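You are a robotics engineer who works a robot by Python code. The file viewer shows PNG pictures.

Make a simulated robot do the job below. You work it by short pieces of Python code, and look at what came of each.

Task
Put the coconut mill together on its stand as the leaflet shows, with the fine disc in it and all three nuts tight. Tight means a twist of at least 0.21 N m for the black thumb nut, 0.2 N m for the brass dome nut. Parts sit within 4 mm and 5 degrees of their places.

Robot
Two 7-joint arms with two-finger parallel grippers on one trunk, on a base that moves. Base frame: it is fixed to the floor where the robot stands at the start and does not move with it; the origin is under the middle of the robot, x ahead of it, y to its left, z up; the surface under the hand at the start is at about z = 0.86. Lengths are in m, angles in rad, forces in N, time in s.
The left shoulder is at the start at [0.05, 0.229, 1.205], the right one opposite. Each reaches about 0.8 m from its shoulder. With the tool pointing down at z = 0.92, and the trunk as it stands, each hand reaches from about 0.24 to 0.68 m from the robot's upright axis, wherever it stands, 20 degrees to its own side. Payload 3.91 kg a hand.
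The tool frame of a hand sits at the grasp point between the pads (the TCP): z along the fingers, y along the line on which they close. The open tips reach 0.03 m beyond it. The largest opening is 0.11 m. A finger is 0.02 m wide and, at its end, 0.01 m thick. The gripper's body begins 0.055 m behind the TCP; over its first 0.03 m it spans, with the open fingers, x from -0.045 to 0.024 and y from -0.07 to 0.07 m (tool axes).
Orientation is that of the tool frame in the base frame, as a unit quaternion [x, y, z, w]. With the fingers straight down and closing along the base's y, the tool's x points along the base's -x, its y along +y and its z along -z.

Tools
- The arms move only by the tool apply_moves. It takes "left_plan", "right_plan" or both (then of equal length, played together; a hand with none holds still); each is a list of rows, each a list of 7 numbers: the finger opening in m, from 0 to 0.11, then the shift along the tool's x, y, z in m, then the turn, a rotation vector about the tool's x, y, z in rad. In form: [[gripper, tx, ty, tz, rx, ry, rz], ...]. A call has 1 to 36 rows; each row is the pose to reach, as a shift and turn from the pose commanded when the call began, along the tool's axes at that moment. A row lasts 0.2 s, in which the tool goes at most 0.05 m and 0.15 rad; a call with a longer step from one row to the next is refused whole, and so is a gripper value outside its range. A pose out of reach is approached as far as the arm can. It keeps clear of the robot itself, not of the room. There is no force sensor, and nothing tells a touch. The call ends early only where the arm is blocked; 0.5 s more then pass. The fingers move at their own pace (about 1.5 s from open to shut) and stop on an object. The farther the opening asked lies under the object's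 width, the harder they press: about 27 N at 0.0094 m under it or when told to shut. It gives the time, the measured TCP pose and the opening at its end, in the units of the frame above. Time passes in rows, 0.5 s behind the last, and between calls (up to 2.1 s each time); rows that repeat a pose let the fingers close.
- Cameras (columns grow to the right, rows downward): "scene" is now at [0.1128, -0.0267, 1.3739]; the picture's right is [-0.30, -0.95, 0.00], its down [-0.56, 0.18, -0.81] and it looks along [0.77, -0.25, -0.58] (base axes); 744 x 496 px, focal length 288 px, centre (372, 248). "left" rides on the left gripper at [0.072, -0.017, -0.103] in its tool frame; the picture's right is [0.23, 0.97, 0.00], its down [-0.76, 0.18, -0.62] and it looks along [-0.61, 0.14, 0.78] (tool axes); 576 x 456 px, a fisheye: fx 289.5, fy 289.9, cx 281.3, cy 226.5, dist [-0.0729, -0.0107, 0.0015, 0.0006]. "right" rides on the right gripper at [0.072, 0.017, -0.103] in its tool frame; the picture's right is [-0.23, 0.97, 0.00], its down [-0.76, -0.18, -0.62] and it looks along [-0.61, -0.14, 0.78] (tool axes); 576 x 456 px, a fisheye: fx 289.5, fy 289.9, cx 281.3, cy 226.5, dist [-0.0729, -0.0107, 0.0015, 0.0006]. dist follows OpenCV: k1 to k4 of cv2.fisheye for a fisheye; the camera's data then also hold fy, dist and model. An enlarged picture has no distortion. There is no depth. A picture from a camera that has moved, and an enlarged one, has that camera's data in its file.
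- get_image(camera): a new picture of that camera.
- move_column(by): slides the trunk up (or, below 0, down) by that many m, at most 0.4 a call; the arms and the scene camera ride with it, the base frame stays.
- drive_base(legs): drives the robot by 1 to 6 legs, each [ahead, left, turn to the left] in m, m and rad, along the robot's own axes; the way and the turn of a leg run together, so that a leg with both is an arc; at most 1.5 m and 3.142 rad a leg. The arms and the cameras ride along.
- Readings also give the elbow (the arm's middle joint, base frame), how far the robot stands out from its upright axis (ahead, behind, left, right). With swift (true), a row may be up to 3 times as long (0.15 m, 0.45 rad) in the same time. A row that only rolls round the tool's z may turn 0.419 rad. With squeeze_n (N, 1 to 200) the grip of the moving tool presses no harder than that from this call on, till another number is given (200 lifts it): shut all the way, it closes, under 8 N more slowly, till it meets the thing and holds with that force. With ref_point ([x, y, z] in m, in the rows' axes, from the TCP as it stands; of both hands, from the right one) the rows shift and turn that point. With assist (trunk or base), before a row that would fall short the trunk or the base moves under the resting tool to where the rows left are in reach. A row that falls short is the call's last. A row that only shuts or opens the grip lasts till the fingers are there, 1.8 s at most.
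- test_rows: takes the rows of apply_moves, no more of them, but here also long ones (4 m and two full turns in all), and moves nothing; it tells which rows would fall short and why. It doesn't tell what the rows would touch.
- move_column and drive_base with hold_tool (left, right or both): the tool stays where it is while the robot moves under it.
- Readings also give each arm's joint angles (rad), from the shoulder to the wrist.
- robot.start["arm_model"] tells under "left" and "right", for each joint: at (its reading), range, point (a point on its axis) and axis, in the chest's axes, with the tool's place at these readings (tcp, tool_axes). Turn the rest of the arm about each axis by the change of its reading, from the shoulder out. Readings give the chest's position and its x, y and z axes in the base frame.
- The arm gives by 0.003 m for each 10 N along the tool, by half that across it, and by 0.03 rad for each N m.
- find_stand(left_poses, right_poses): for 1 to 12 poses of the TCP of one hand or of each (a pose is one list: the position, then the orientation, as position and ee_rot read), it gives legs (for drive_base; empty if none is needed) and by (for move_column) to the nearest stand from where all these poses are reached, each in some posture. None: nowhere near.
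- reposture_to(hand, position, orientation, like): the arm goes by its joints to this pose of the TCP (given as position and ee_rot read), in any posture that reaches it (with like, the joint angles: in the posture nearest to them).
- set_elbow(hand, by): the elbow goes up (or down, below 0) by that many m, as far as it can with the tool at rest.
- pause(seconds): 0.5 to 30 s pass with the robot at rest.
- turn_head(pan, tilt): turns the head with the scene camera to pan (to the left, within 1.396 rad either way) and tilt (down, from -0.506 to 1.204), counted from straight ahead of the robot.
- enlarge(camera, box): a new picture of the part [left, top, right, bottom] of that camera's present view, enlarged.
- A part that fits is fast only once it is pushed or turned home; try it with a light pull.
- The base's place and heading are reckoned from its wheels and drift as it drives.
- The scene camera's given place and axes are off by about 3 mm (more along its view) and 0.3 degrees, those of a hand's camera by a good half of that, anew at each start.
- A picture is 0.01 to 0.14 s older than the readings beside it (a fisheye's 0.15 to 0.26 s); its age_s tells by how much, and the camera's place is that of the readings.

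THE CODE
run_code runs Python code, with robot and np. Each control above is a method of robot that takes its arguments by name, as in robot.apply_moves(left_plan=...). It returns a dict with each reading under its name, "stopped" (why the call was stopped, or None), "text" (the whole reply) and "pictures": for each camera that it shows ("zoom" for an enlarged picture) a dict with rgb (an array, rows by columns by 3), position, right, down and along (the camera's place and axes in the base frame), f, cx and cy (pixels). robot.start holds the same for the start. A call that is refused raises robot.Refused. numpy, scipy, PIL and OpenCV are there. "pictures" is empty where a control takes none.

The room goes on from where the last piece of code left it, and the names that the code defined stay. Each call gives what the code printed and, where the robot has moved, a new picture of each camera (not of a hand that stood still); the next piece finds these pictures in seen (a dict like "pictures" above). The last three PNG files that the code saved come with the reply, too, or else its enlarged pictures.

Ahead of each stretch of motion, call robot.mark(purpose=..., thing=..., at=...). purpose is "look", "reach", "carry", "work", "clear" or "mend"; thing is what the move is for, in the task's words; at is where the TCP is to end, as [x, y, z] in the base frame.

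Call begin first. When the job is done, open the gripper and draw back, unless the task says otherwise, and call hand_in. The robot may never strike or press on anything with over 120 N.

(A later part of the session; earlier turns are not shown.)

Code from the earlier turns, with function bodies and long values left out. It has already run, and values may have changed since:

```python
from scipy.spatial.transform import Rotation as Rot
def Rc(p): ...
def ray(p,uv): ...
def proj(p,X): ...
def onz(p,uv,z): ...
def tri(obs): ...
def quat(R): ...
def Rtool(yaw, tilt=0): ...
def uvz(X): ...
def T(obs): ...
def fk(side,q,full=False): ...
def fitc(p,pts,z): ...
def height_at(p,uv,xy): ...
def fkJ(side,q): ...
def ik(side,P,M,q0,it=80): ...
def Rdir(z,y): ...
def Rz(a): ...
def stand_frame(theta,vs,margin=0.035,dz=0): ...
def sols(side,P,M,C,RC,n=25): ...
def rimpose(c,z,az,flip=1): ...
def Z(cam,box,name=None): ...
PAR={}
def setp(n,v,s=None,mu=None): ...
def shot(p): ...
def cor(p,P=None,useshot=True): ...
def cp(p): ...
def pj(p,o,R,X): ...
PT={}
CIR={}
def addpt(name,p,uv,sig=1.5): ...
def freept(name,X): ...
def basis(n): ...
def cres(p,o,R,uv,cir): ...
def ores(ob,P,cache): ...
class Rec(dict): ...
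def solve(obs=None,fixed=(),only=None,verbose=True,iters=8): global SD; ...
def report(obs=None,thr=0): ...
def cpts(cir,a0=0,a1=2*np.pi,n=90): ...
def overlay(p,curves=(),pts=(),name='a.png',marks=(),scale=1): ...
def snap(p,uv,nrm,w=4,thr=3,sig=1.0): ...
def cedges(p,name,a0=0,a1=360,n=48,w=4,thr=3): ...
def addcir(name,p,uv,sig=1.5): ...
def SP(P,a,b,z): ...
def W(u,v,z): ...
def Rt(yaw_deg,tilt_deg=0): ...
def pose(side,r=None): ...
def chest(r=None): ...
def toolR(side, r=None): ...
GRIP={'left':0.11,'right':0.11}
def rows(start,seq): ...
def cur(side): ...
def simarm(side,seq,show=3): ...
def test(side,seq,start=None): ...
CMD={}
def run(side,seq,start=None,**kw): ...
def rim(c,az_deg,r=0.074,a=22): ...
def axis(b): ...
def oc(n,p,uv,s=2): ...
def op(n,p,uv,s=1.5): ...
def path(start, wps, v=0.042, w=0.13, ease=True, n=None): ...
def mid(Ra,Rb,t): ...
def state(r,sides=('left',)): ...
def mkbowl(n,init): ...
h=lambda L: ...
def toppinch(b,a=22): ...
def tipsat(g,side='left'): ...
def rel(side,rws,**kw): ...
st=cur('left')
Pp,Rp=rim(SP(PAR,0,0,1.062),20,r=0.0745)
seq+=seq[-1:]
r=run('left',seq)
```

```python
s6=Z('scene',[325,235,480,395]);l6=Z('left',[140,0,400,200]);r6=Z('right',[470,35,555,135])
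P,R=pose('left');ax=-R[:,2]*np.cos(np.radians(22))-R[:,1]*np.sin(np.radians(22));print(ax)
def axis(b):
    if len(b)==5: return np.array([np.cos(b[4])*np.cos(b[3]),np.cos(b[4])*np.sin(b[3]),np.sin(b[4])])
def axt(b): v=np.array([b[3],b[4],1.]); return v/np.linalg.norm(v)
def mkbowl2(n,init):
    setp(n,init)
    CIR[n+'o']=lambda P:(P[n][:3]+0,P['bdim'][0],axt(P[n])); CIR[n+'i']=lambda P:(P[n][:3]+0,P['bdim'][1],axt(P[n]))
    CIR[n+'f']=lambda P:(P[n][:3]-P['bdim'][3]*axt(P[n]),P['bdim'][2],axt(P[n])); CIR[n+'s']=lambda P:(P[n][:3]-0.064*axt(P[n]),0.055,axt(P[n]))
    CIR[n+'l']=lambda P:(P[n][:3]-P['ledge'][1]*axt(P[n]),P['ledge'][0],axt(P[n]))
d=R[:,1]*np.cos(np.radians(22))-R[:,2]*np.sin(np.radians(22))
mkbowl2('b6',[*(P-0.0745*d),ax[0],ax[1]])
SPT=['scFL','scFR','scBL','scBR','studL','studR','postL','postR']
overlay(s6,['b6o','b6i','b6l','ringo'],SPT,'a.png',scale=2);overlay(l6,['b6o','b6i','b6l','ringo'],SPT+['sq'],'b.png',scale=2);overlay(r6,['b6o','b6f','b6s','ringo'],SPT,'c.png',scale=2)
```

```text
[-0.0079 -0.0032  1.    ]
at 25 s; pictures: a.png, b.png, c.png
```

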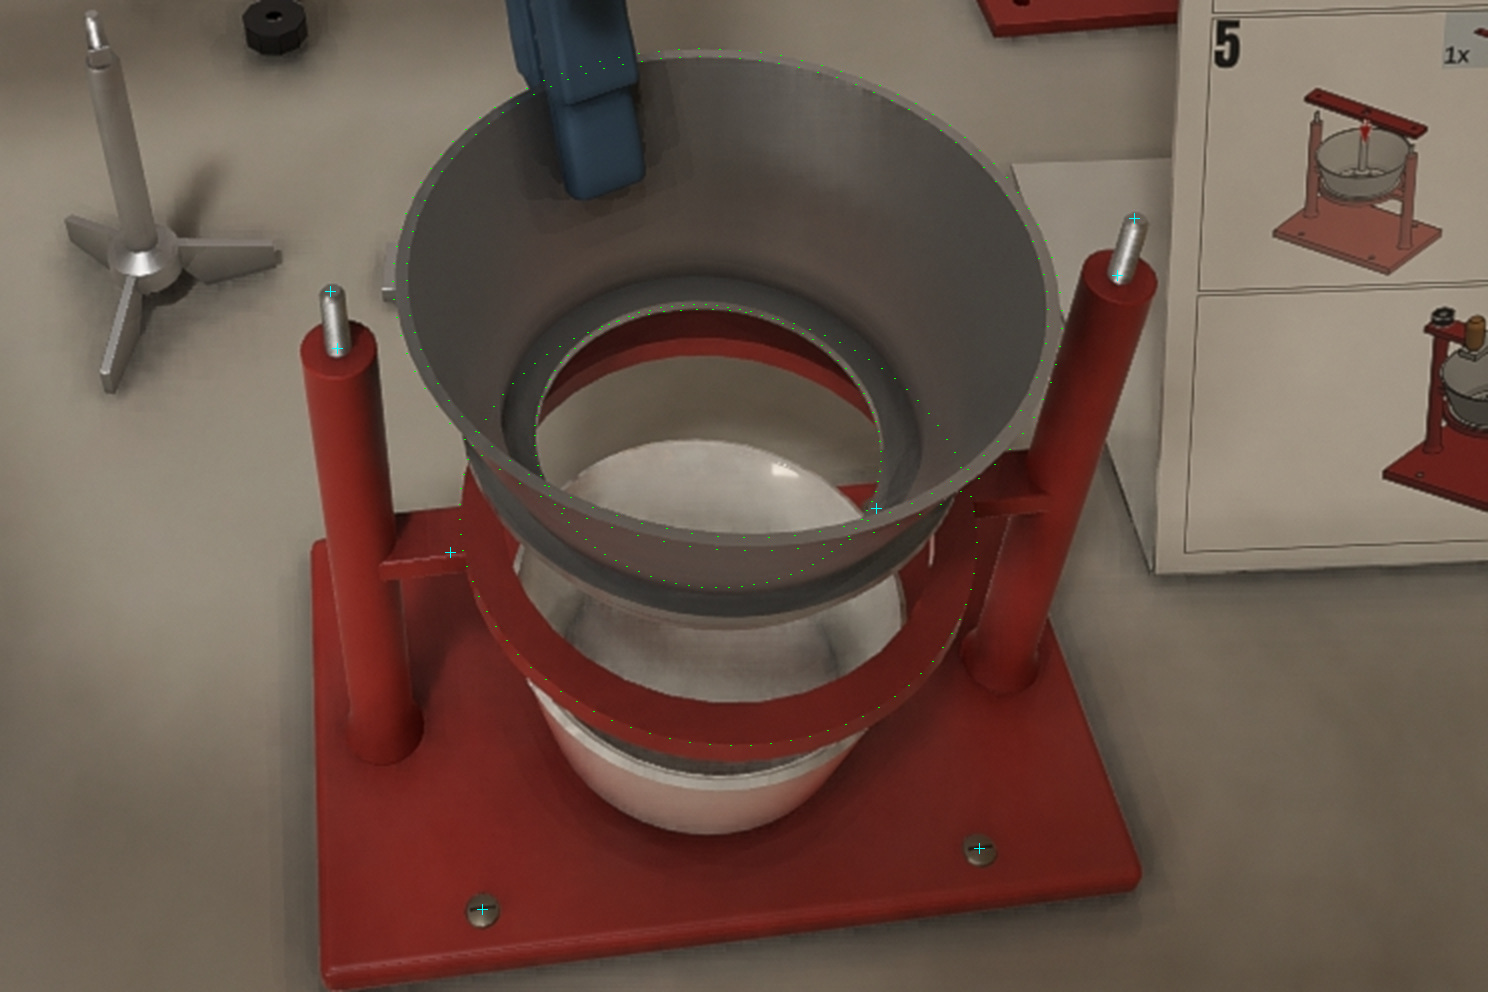

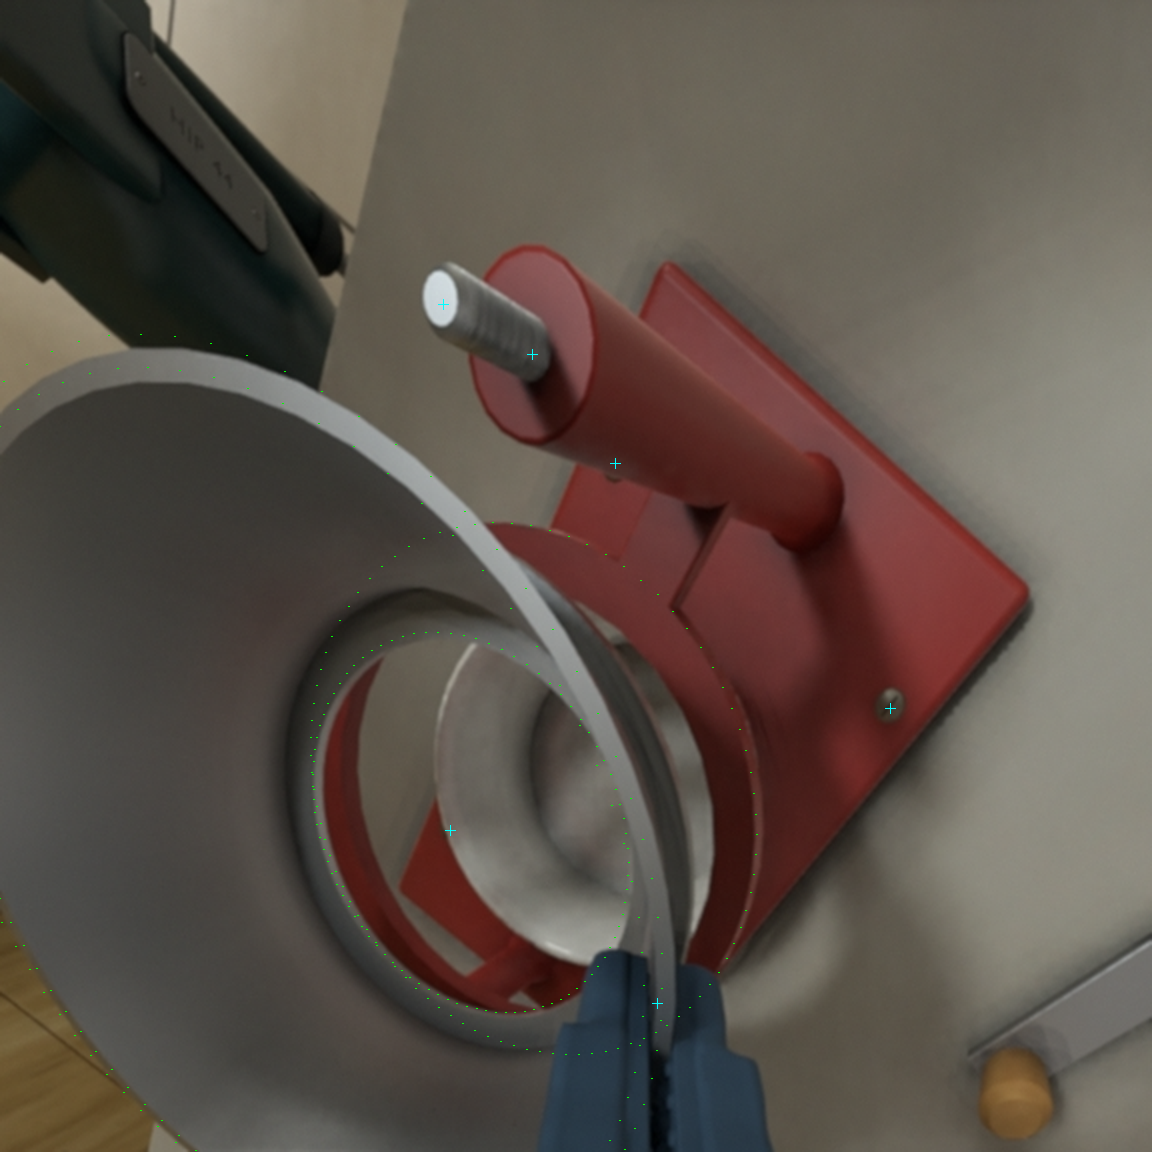

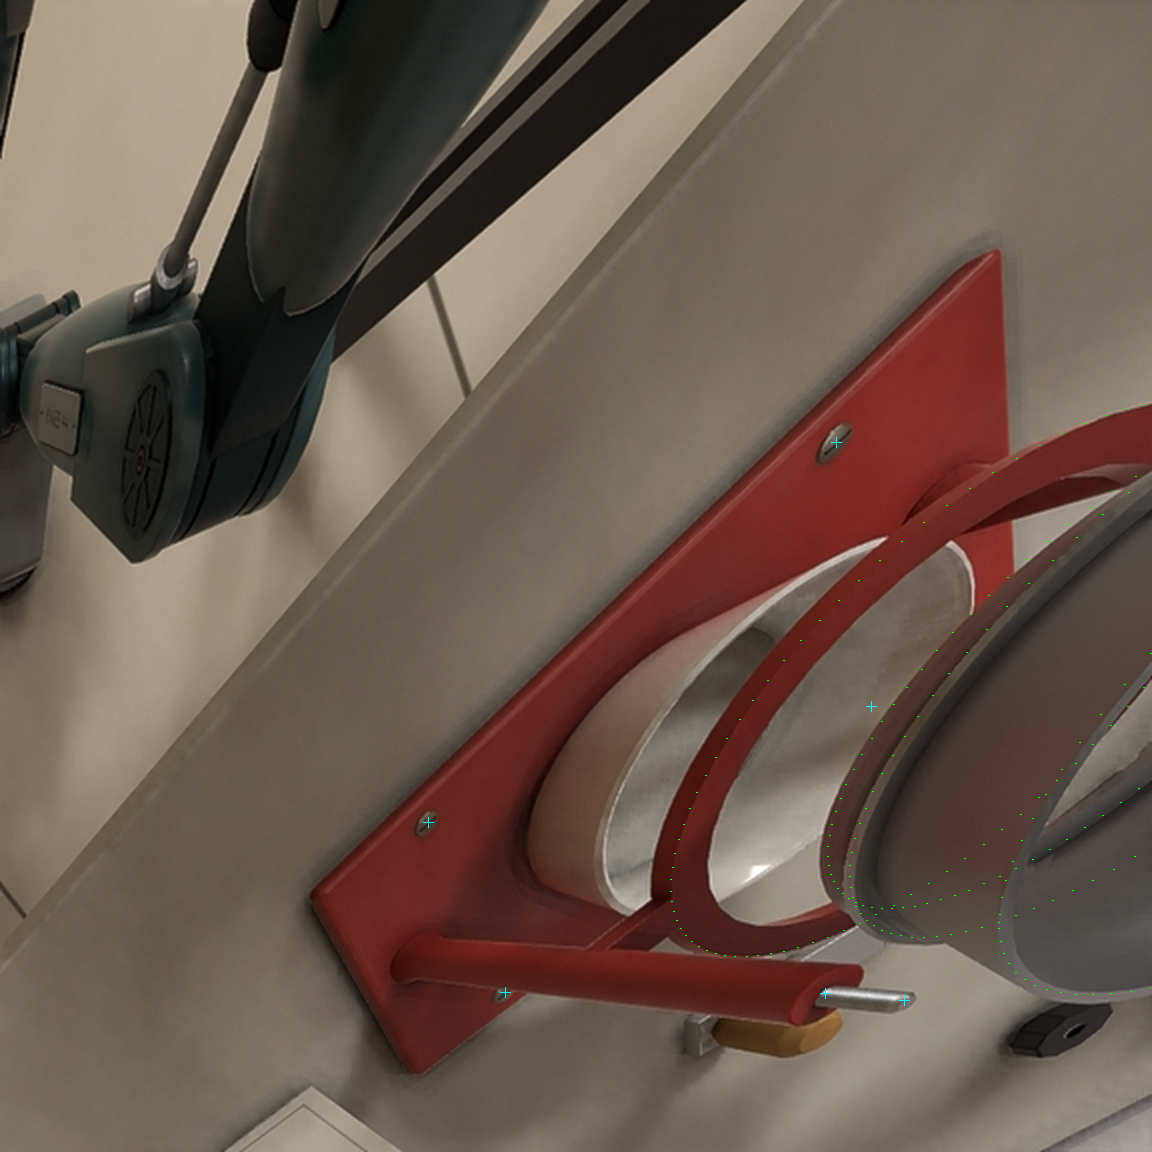

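```python
for n,uv in dict(scFL=(482,910),scFR=(979,849),studL=(331,291),studR=(1134,218)).items(): addpt(n,s6,h(uv),1.2)
addpt('studL',l6,h((440,297)),1.5);addpt('scBL',l6,h((890,704)),1.2)
addpt('scFL',r6,h((836,442)),1.2);addpt('scFR',r6,h((427,823)),1.2);addpt('studR',r6,h((909,1000)),2);addpt('nut1',r6,h((1075,1032)),1.5)
addpt('nut1',s6,h((273,15)));addpt('rtip',s6,h((92,16)),2)
setp('postr',[0.0095])
CIR['postLc']=lambda P:(PT['postL'](P),P['postr'][0]);CIR['postRc']=lambda P:(PT['postR'](P),P['postr'][0])
addcir('postLc',l6,h([(530,245),(575,275),(597,350),(580,415),(540,442),(490,415),(470,360),(490,268)]),1.5)
addcir('postLc',s6,h([(301,352),(315,326),(365,325),(376,348),(340,377)]),1.5)
addcir('postRc',s6,h([(1082,275),(1100,251),(1150,263),(1157,283),(1120,306)]),1.5)
addcir('ringo',l6,h([(500,521),(560,530),(650,582),(720,668),(757,760),(760,860),(742,940)]),2)
addcir('ringi',s6,h([(560,622),(640,683),(730,701),(820,682),(890,628)]),1.5)
addcir('ringi',r6,h([(708,860),(735,770),(800,676),(880,596),(730,920),(780,925)]),1.5)
addcir('b6o',s6,cedges(s6,'b6o',-100,5,14,w=2),1.5);addcir('b6o',s6,h([(395,275),(420,180),(480,112),(440,405),(530,493),(740,548),(900,518),(1020,425)]),1.5)
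addcir('b6l',s6,h([(537,435),(560,372),(620,325),(700,309),(790,327),(860,385),(881,450)]),1.5)
addcir('b6o',l6,h([(20,396),(90,357),(170,348),(270,372),(370,426),(470,512),(570,645),(640,790),(672,930),(30,975),(110,1072)]),2)
addcir('b6l',l6,h([(323,770),(340,700),(380,655),(440,640),(500,650),(350,890),(420,980),(510,1012),(630,860)]),2)
addcir('b6o',r6,h([(1000,930),(1020,855),(1070,765),(1130,682),(1030,988),(1090,1002)]),2)
addcir('b6s',r6,h([(822,850),(845,785),(900,702),(960,632)]),2)
solve(iters=10); report(thr=1.5)
b=PAR['b6'];bot=b[:3]-0.064*axt(b);print('bottom',bot,'ring',SP(PAR,0,0,PAR['stdim'][6]),'diff uvz',uvz(bot-SP(PAR,0,0,PAR['stdim'][6])),axt(b))
print('shots',PAR[l6['_k']],PAR[s6['_k']])
```

```text
cost 106.8
cam_scene [-0.0023  0.0005 -0.     -0.006  -0.0023 -0.0022] +- [1.2 1.1 1.2 1.4 1.6 1.6]
cam_left [-0.0003 -0.0001 -0.0013 -0.0024 -0.0004  0.0015] +- [0.6 0.7 1.  1.7 1.5 1.8]
cam_right [ 0.     -0.0006 -0.0009 -0.001   0.0024 -0.0014] +- [1.1 1.1 1.2 1.7 1.7 1.7]
base0 [ 0.0001  0.004  -0.0104] +- [1.2 1.3 1.8]
stand [ 0.5897 -0.2879 -0.2489] +- [0.6 0.7 2.3]
stdim [0.0941 0.0701 0.0572 0.8705 1.043  1.063  0.9649 0.0687 0.0566] +- [0.2 0.2 0.3 1.1 0.9 0.9 1.  0.3 0.2]
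bowl [ 0.9116 -0.4332  0.923 ] +- [0.7 0.8 1.1]
bdim [0.0759 0.0729 0.0631 0.0489 0.0571 0.0641] +- [0.2 0.2 0.3 0.4 2.2 1.9]
b3 [ 0.956  -0.3881  0.9349  3.0046  0.3962] +- [1.  0.7 1.1 6.4 6. ]
ledge [0.0438 0.0654] +- [0.2 0.5]
b6 [ 0.5915 -0.2846  1.0593 -0.0001  0.0057] +- [0.6 0.7 0.9 3.9 3.8]
postr [0.0089] +- [0.1]
p postR right 832 n 2 rms px 2.76 [-1.   3.8]
c rimi left 516 n 13 rms px 1.62 mean 0.20
c ledge left 516 n 10 rms px 2.26 mean -0.69
c b3l scene 1787 n 10 rms px 1.55 mean 0.97
c b3o left 449 n 16 rms px 1.51 mean -0.29
c ringi scene 893 n 5 rms px 2.48 mean -1.96
c b6o scene 893 n 8 rms px 1.74 mean 1.01
bottom [ 0.5915 -0.2849  0.9953] ring [ 0.5897 -0.2879  0.9649] diff uvz [0.001  0.0033 0.0303] [-0.0001  0.0057  1.    ]
shots [-0.      0.0001  0.0001 -0.0003 -0.0004  0.0003] [ 0.      0.     -0.     -0.0001  0.0001 -0.0003]
at 25 s; pictures: none, as the robot has not moved
```

```python
def nudge(side,dP,drot=(0,0,0),g=None,v=0.012,hold=0,**kw):
    st=CMD[side];g=st[2] if g is None else g
    seq=path(st,[(st[0]+np.array(dP,float),Rot.from_rotvec(drot).as_matrix()@st[1],g)],v=v)
    return run(side,seq+seq[-1:]*hold,start=st,**kw)
P6=pose('left')[0].copy()
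tgt=SP(PAR,0,0,PAR['stdim'][6]+0.004)
r=nudge('left',tgt-bot,v=0.010,hold=1)
print('moved',uvz(pose('left')[0]-P6),'wanted',uvz(tgt-bot))
s7=Z('scene',[325,245,480,395]);r7=Z('right',[470,35,555,135])
mkbowl2('b7',PAR['b6']+np.r_[pose('left')[0]-P6,0,0])
overlay(s7,['b7o','b7l','ringo'],SPT,'a.png',scale=2);overlay(r7,['b7o','b7f','b7s','ringi'],SPT,'b.png',scale=2)
```

```text
t 26.0 stopped None chest [0.2463, -0.0948, 1.205]
left uvz [ 0.7103 -0.113   1.035 ] grip 0.0023 q [1.719, 1.052, -1.735, 1.897, 1.993, -1.414, 0.253] elb [0.74  0.208 1.225]
   err mm(uvz) [-0.3  3.3 -0.7] rot mrad(uvz) [ 4.5 -7.1 -6.6]
moved [-0.0007 -0.0037 -0.0258] wanted [-0.001  -0.0033 -0.0263]
at 26 s; pictures: scene, left, a.png, b.png
```

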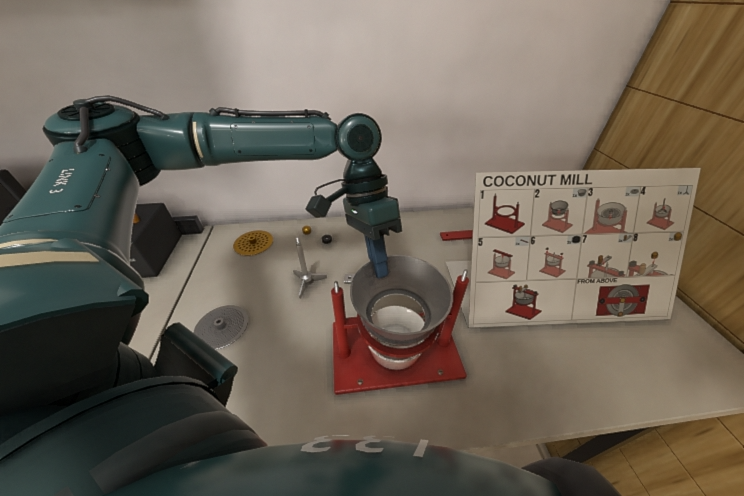

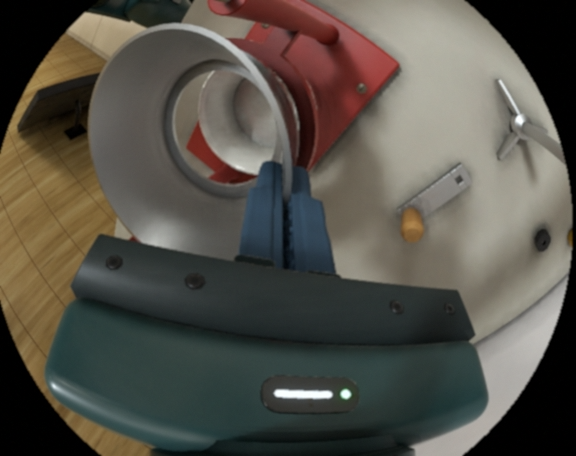

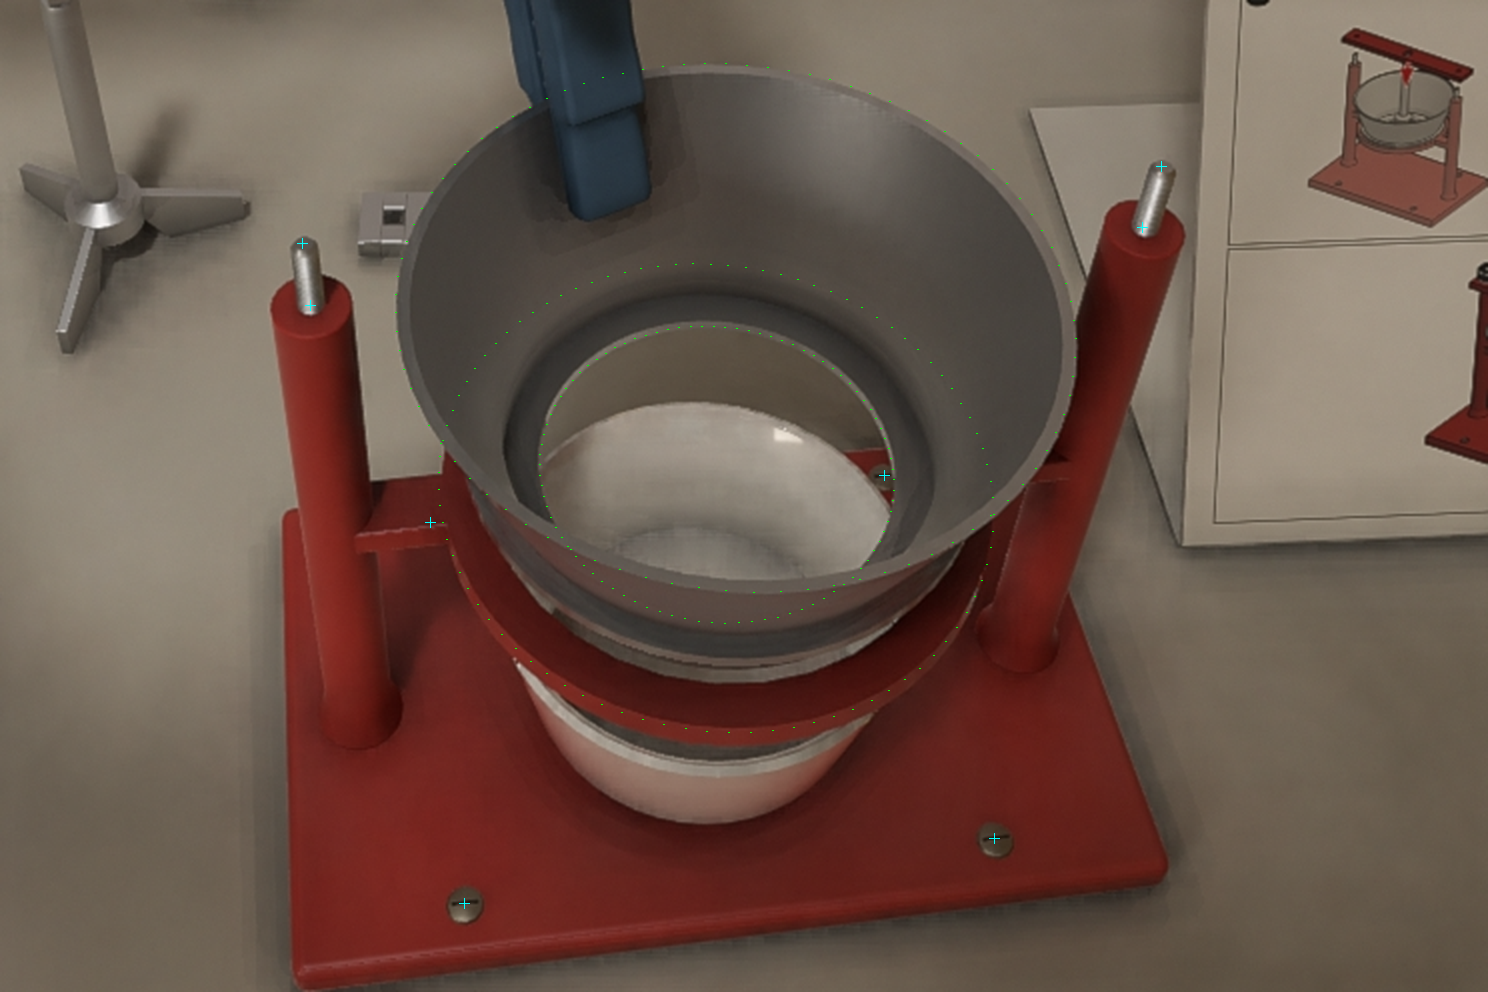

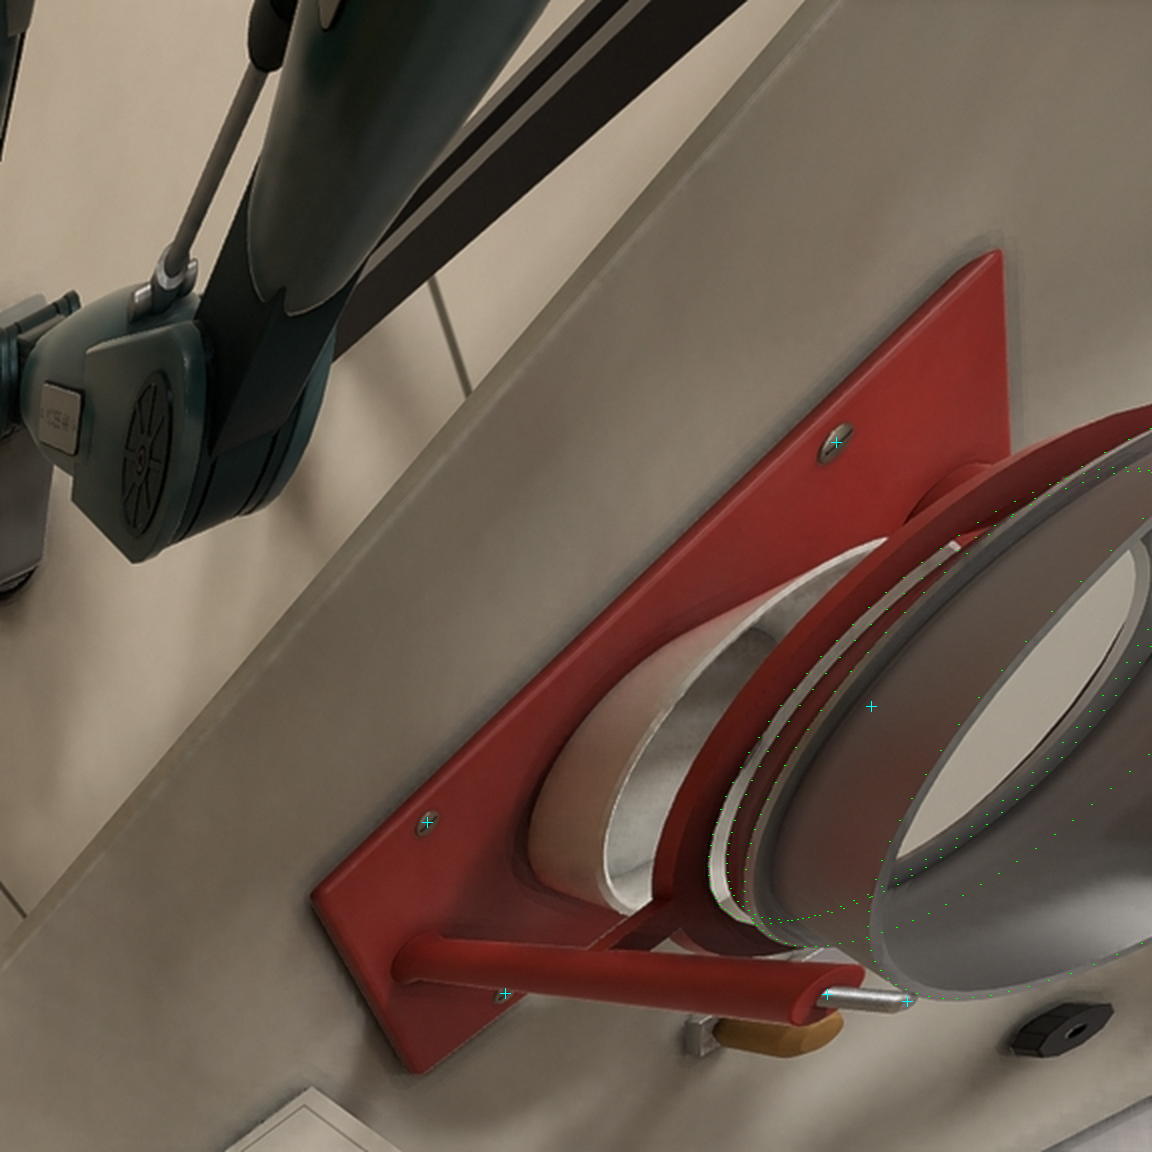

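```python
r=nudge('left',[0,0,-0.0198],v=0.006,hold=1)
s7=Z('scene',[325,245,480,395]);r7=Z('right',[470,35,555,135])
mkbowl2('b7',[*SP(PAR,0,0,1.015),0,0])
overlay(s7,['b7o','b7l','ringo'],SPT,'a.png',scale=2);overlay(r7,['b7o','b7f','ringo'],SPT,'b.png',scale=2)
```

```text
t 27.3 stopped None chest [0.2459, -0.0945, 1.2052]
left uvz [ 0.71   -0.1149  1.0183] grip 0.0023 q [1.682, 1.049, -1.744, 1.89, 1.969, -1.382, 0.241] elb [0.742 0.205 1.222]
   err mm(uvz) [-0.5  1.4  2.4] rot mrad(uvz) [ 2.9 -5.8 -4.9]
at 27 s; pictures: scene, left, a.png, b.png
```

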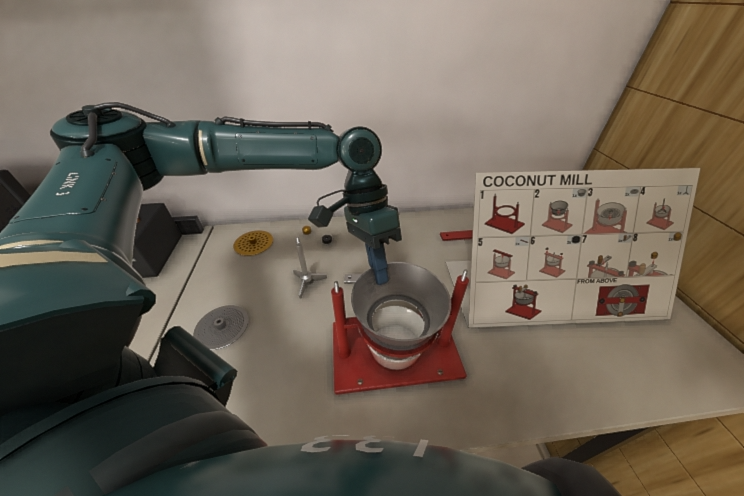

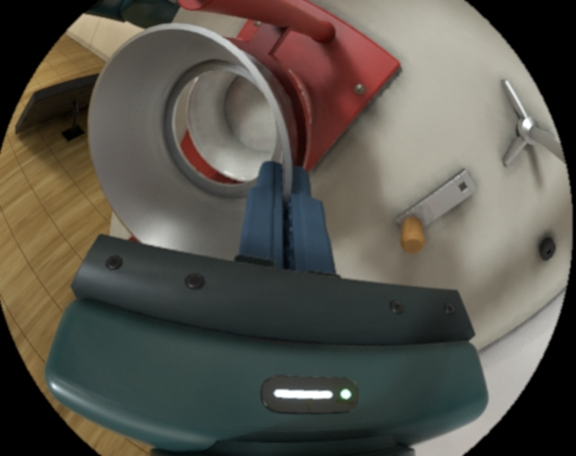

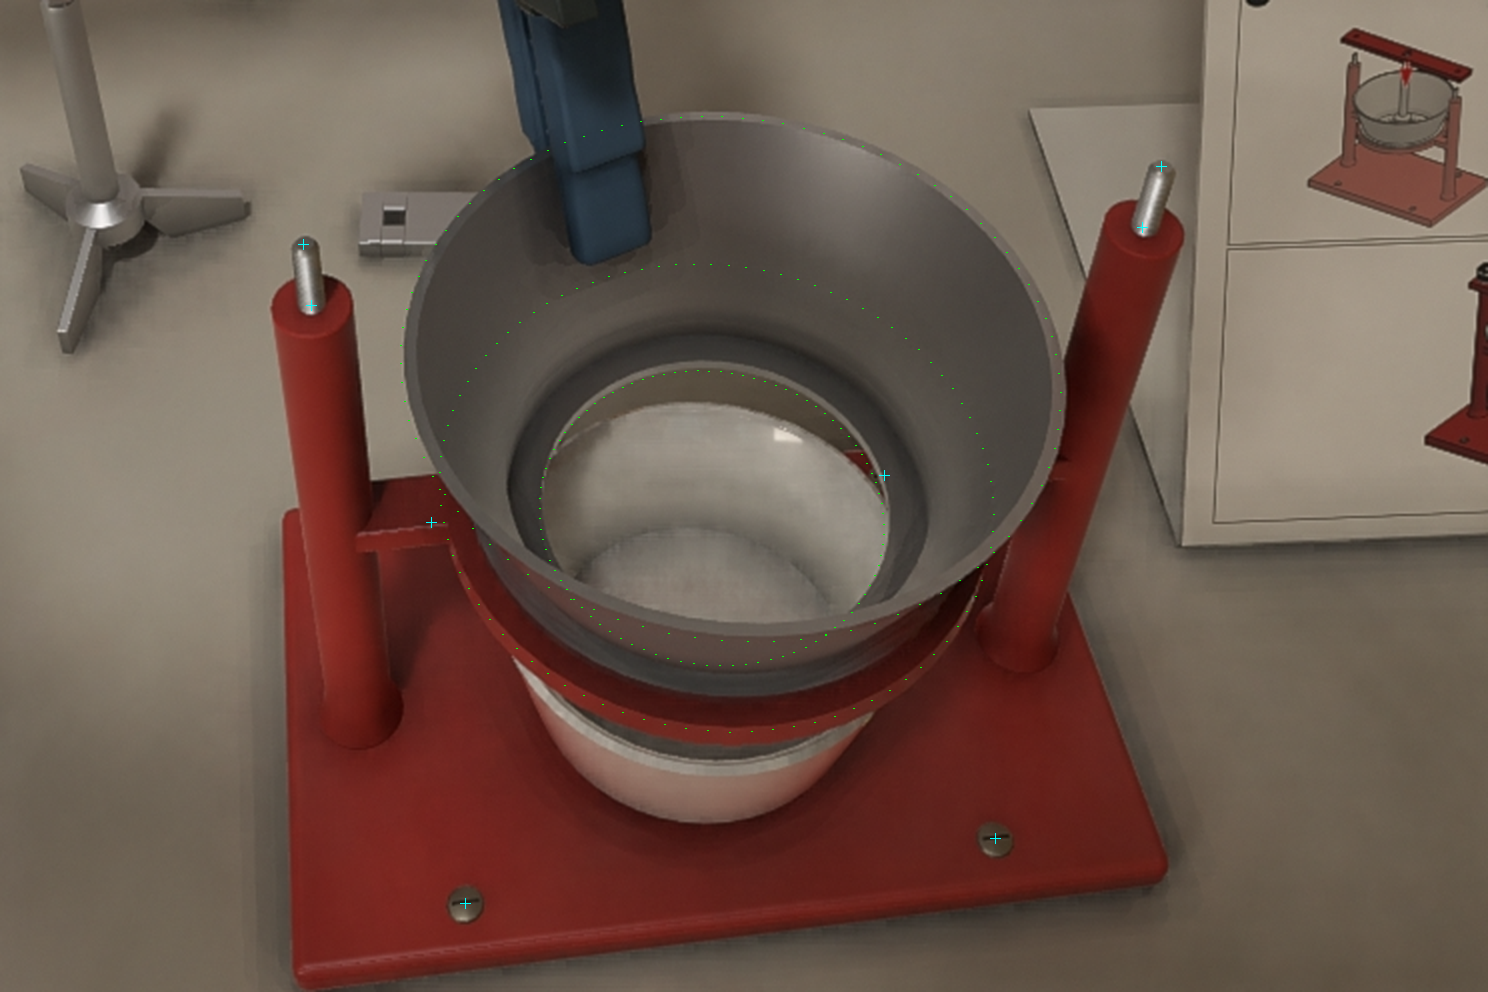

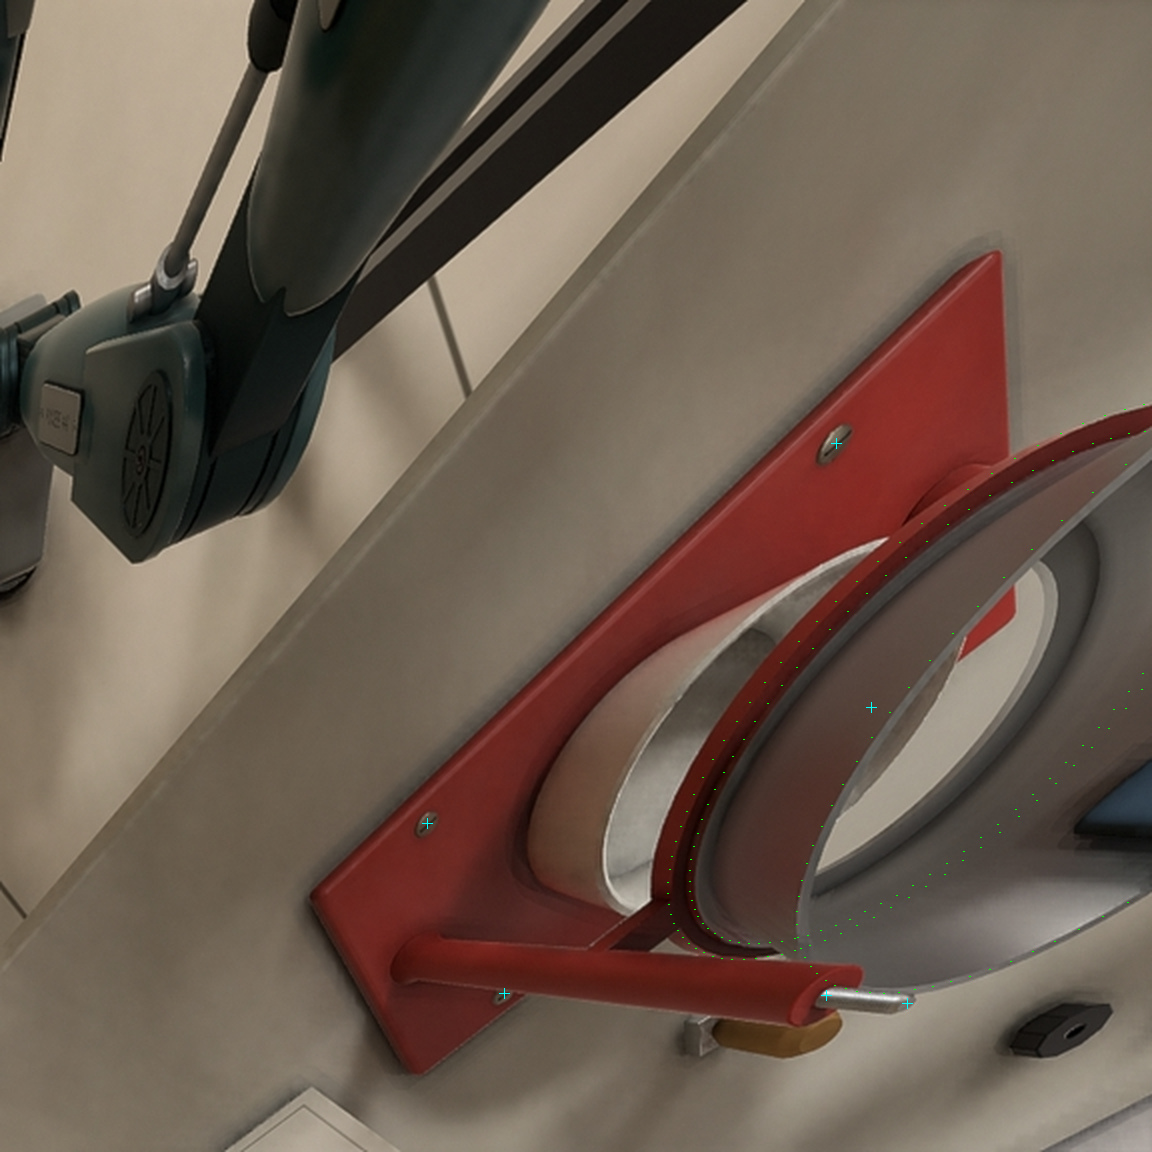

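```python
sD=Z('scene',[190,298,255,355],'a.png')
st=CMD['left'];Rd=Rt(-60);Pd=PAR['pt_fine'].copy();Pd[2]=0.8925
seq=[(st[0],st[1],0.02)]+path((st[0],st[1],0.02),[(st[0]-0.05*st[1][:,2],st[1],0.02,0.025),(W(0.74,0.04,1.085),mid(st[1],Rd,0.7),0.04),(Pd+[0,0,0.10]+W(0,-0.025,0),Rd,0.04),(Pd+[0,0,0.04],Rd,0.04)])
simarm('left',seq+[(Pd,Rd,0.04)]);test('left',seq+[(Pd,Rd,0.04)],st);
```

```text
0 [ 0.711 -0.116  1.016] [ 1.68  1.04 -1.74  1.88  1.97 -1.37  0.24] elb [0.741 0.205 1.22 ] wr [ 0.777 -0.092  1.192] 
3 [ 0.73  -0.108  1.065] [ 1.77  1.06 -1.7   1.83  2.03 -1.5   0.22] elb [0.738 0.211 1.235] wr [ 0.794 -0.084  1.242] 
6 [0.74  0.007 1.084] [ 1.9   1.4  -1.7   2.08  1.88 -1.68  0.26] elb [0.688 0.305 1.226] wr [0.769 0.02  1.271] 
9 [0.739 0.115 1.054] [ 1.9   1.78 -1.72  2.22  1.68 -1.75  0.07] elb [0.606 0.378 1.188] wr [0.749 0.12  1.244] 
12 [0.737 0.188 0.968] [ 1.8   2.03 -1.9   2.23  1.42 -1.53 -0.16] elb [0.534 0.409 1.172] wr [0.737 0.188 1.158] 
15 [0.737 0.2   0.892] [ 1.75  2.01 -2.14  2.14  1.28 -1.28 -0.17] elb [0.54  0.407 1.174] wr [0.737 0.2   1.083] 
16 rows: every row is in reach
at 27 s; pictures: scene, a.png
```

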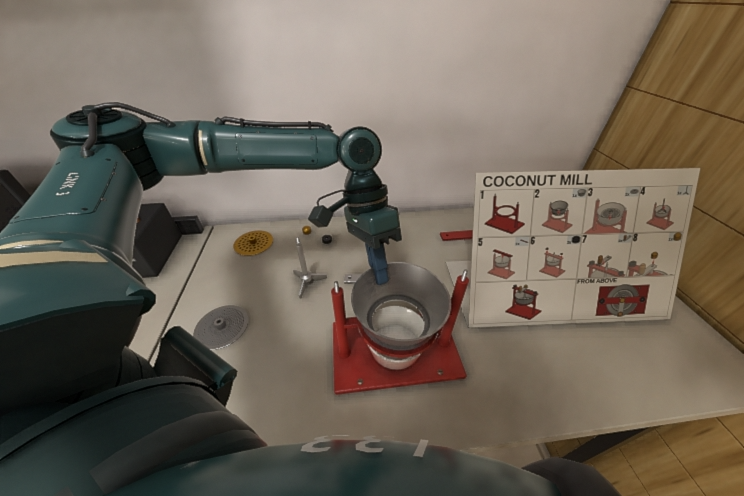

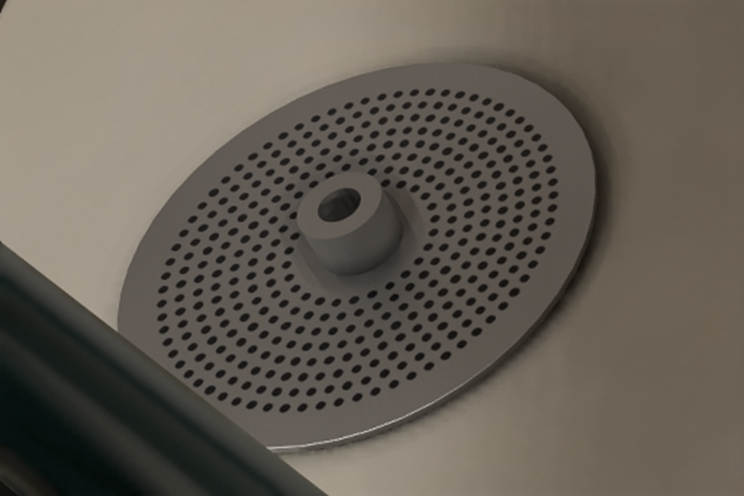

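```python
addpt('fine',sD,(339,205))
st=CMD['left'];Pu=st[0]-0.05*st[1][:,2]
robot.mark(purpose='clear',thing='bowl',at=Pu.tolist())
run('left',[(st[0],st[1],0.02)]*2+path((st[0],st[1],0.02),[(Pu,st[1],0.02)],v=0.025),start=st)
st=CMD['left']
robot.mark(purpose='reach',thing='fine disc',at=Pd.tolist())
seq=path(st,[(W(0.74,0.04,1.08),mid(st[1],Rd,0.7),0.04),(Pd+[0,0,0.10]+W(0,-0.025,0),Rd,0.04),(Pd+[0,0,0.035],Rd,0.04)])
run('left',seq+seq[-1:],start=st)
l8=Z('left',[200,70,370,240]);s8=Z('scene',[325,245,480,395])
overlay(l8,[],['fine']+tipsat(0.04),'a.png',scale=2);overlay(s8,['b7o','b7l','ringo'],SPT,'b.png',scale=2)
```

```text
t 29.0 stopped None chest [0.2457, -0.0932, 1.2022]
left uvz [ 0.7286 -0.1071  1.0618] grip 0.0204 q [1.785, 1.061, -1.726, 1.838, 2.051, -1.494, 0.211] elb [0.736 0.213 1.234]
   err mm(uvz) [ 0.5  2.8 -0.4] rot mrad(uvz) [ 3.3 -6.  -3.6]
t 31.9 stopped None chest [0.2478, -0.0948, 1.2049]
left uvz [0.7364 0.2028 0.9264] grip 0.04 q [1.784, 2.058, -2.03, 2.182, 1.328, -1.408, -0.199] elb [0.527 0.413 1.171]
   err mm(uvz) [-0.9  2.8 -1.1] rot mrad(uvz) [ 2.9 -3.4 -0.6]
at 32 s; pictures: scene, left, a.png, b.png
```

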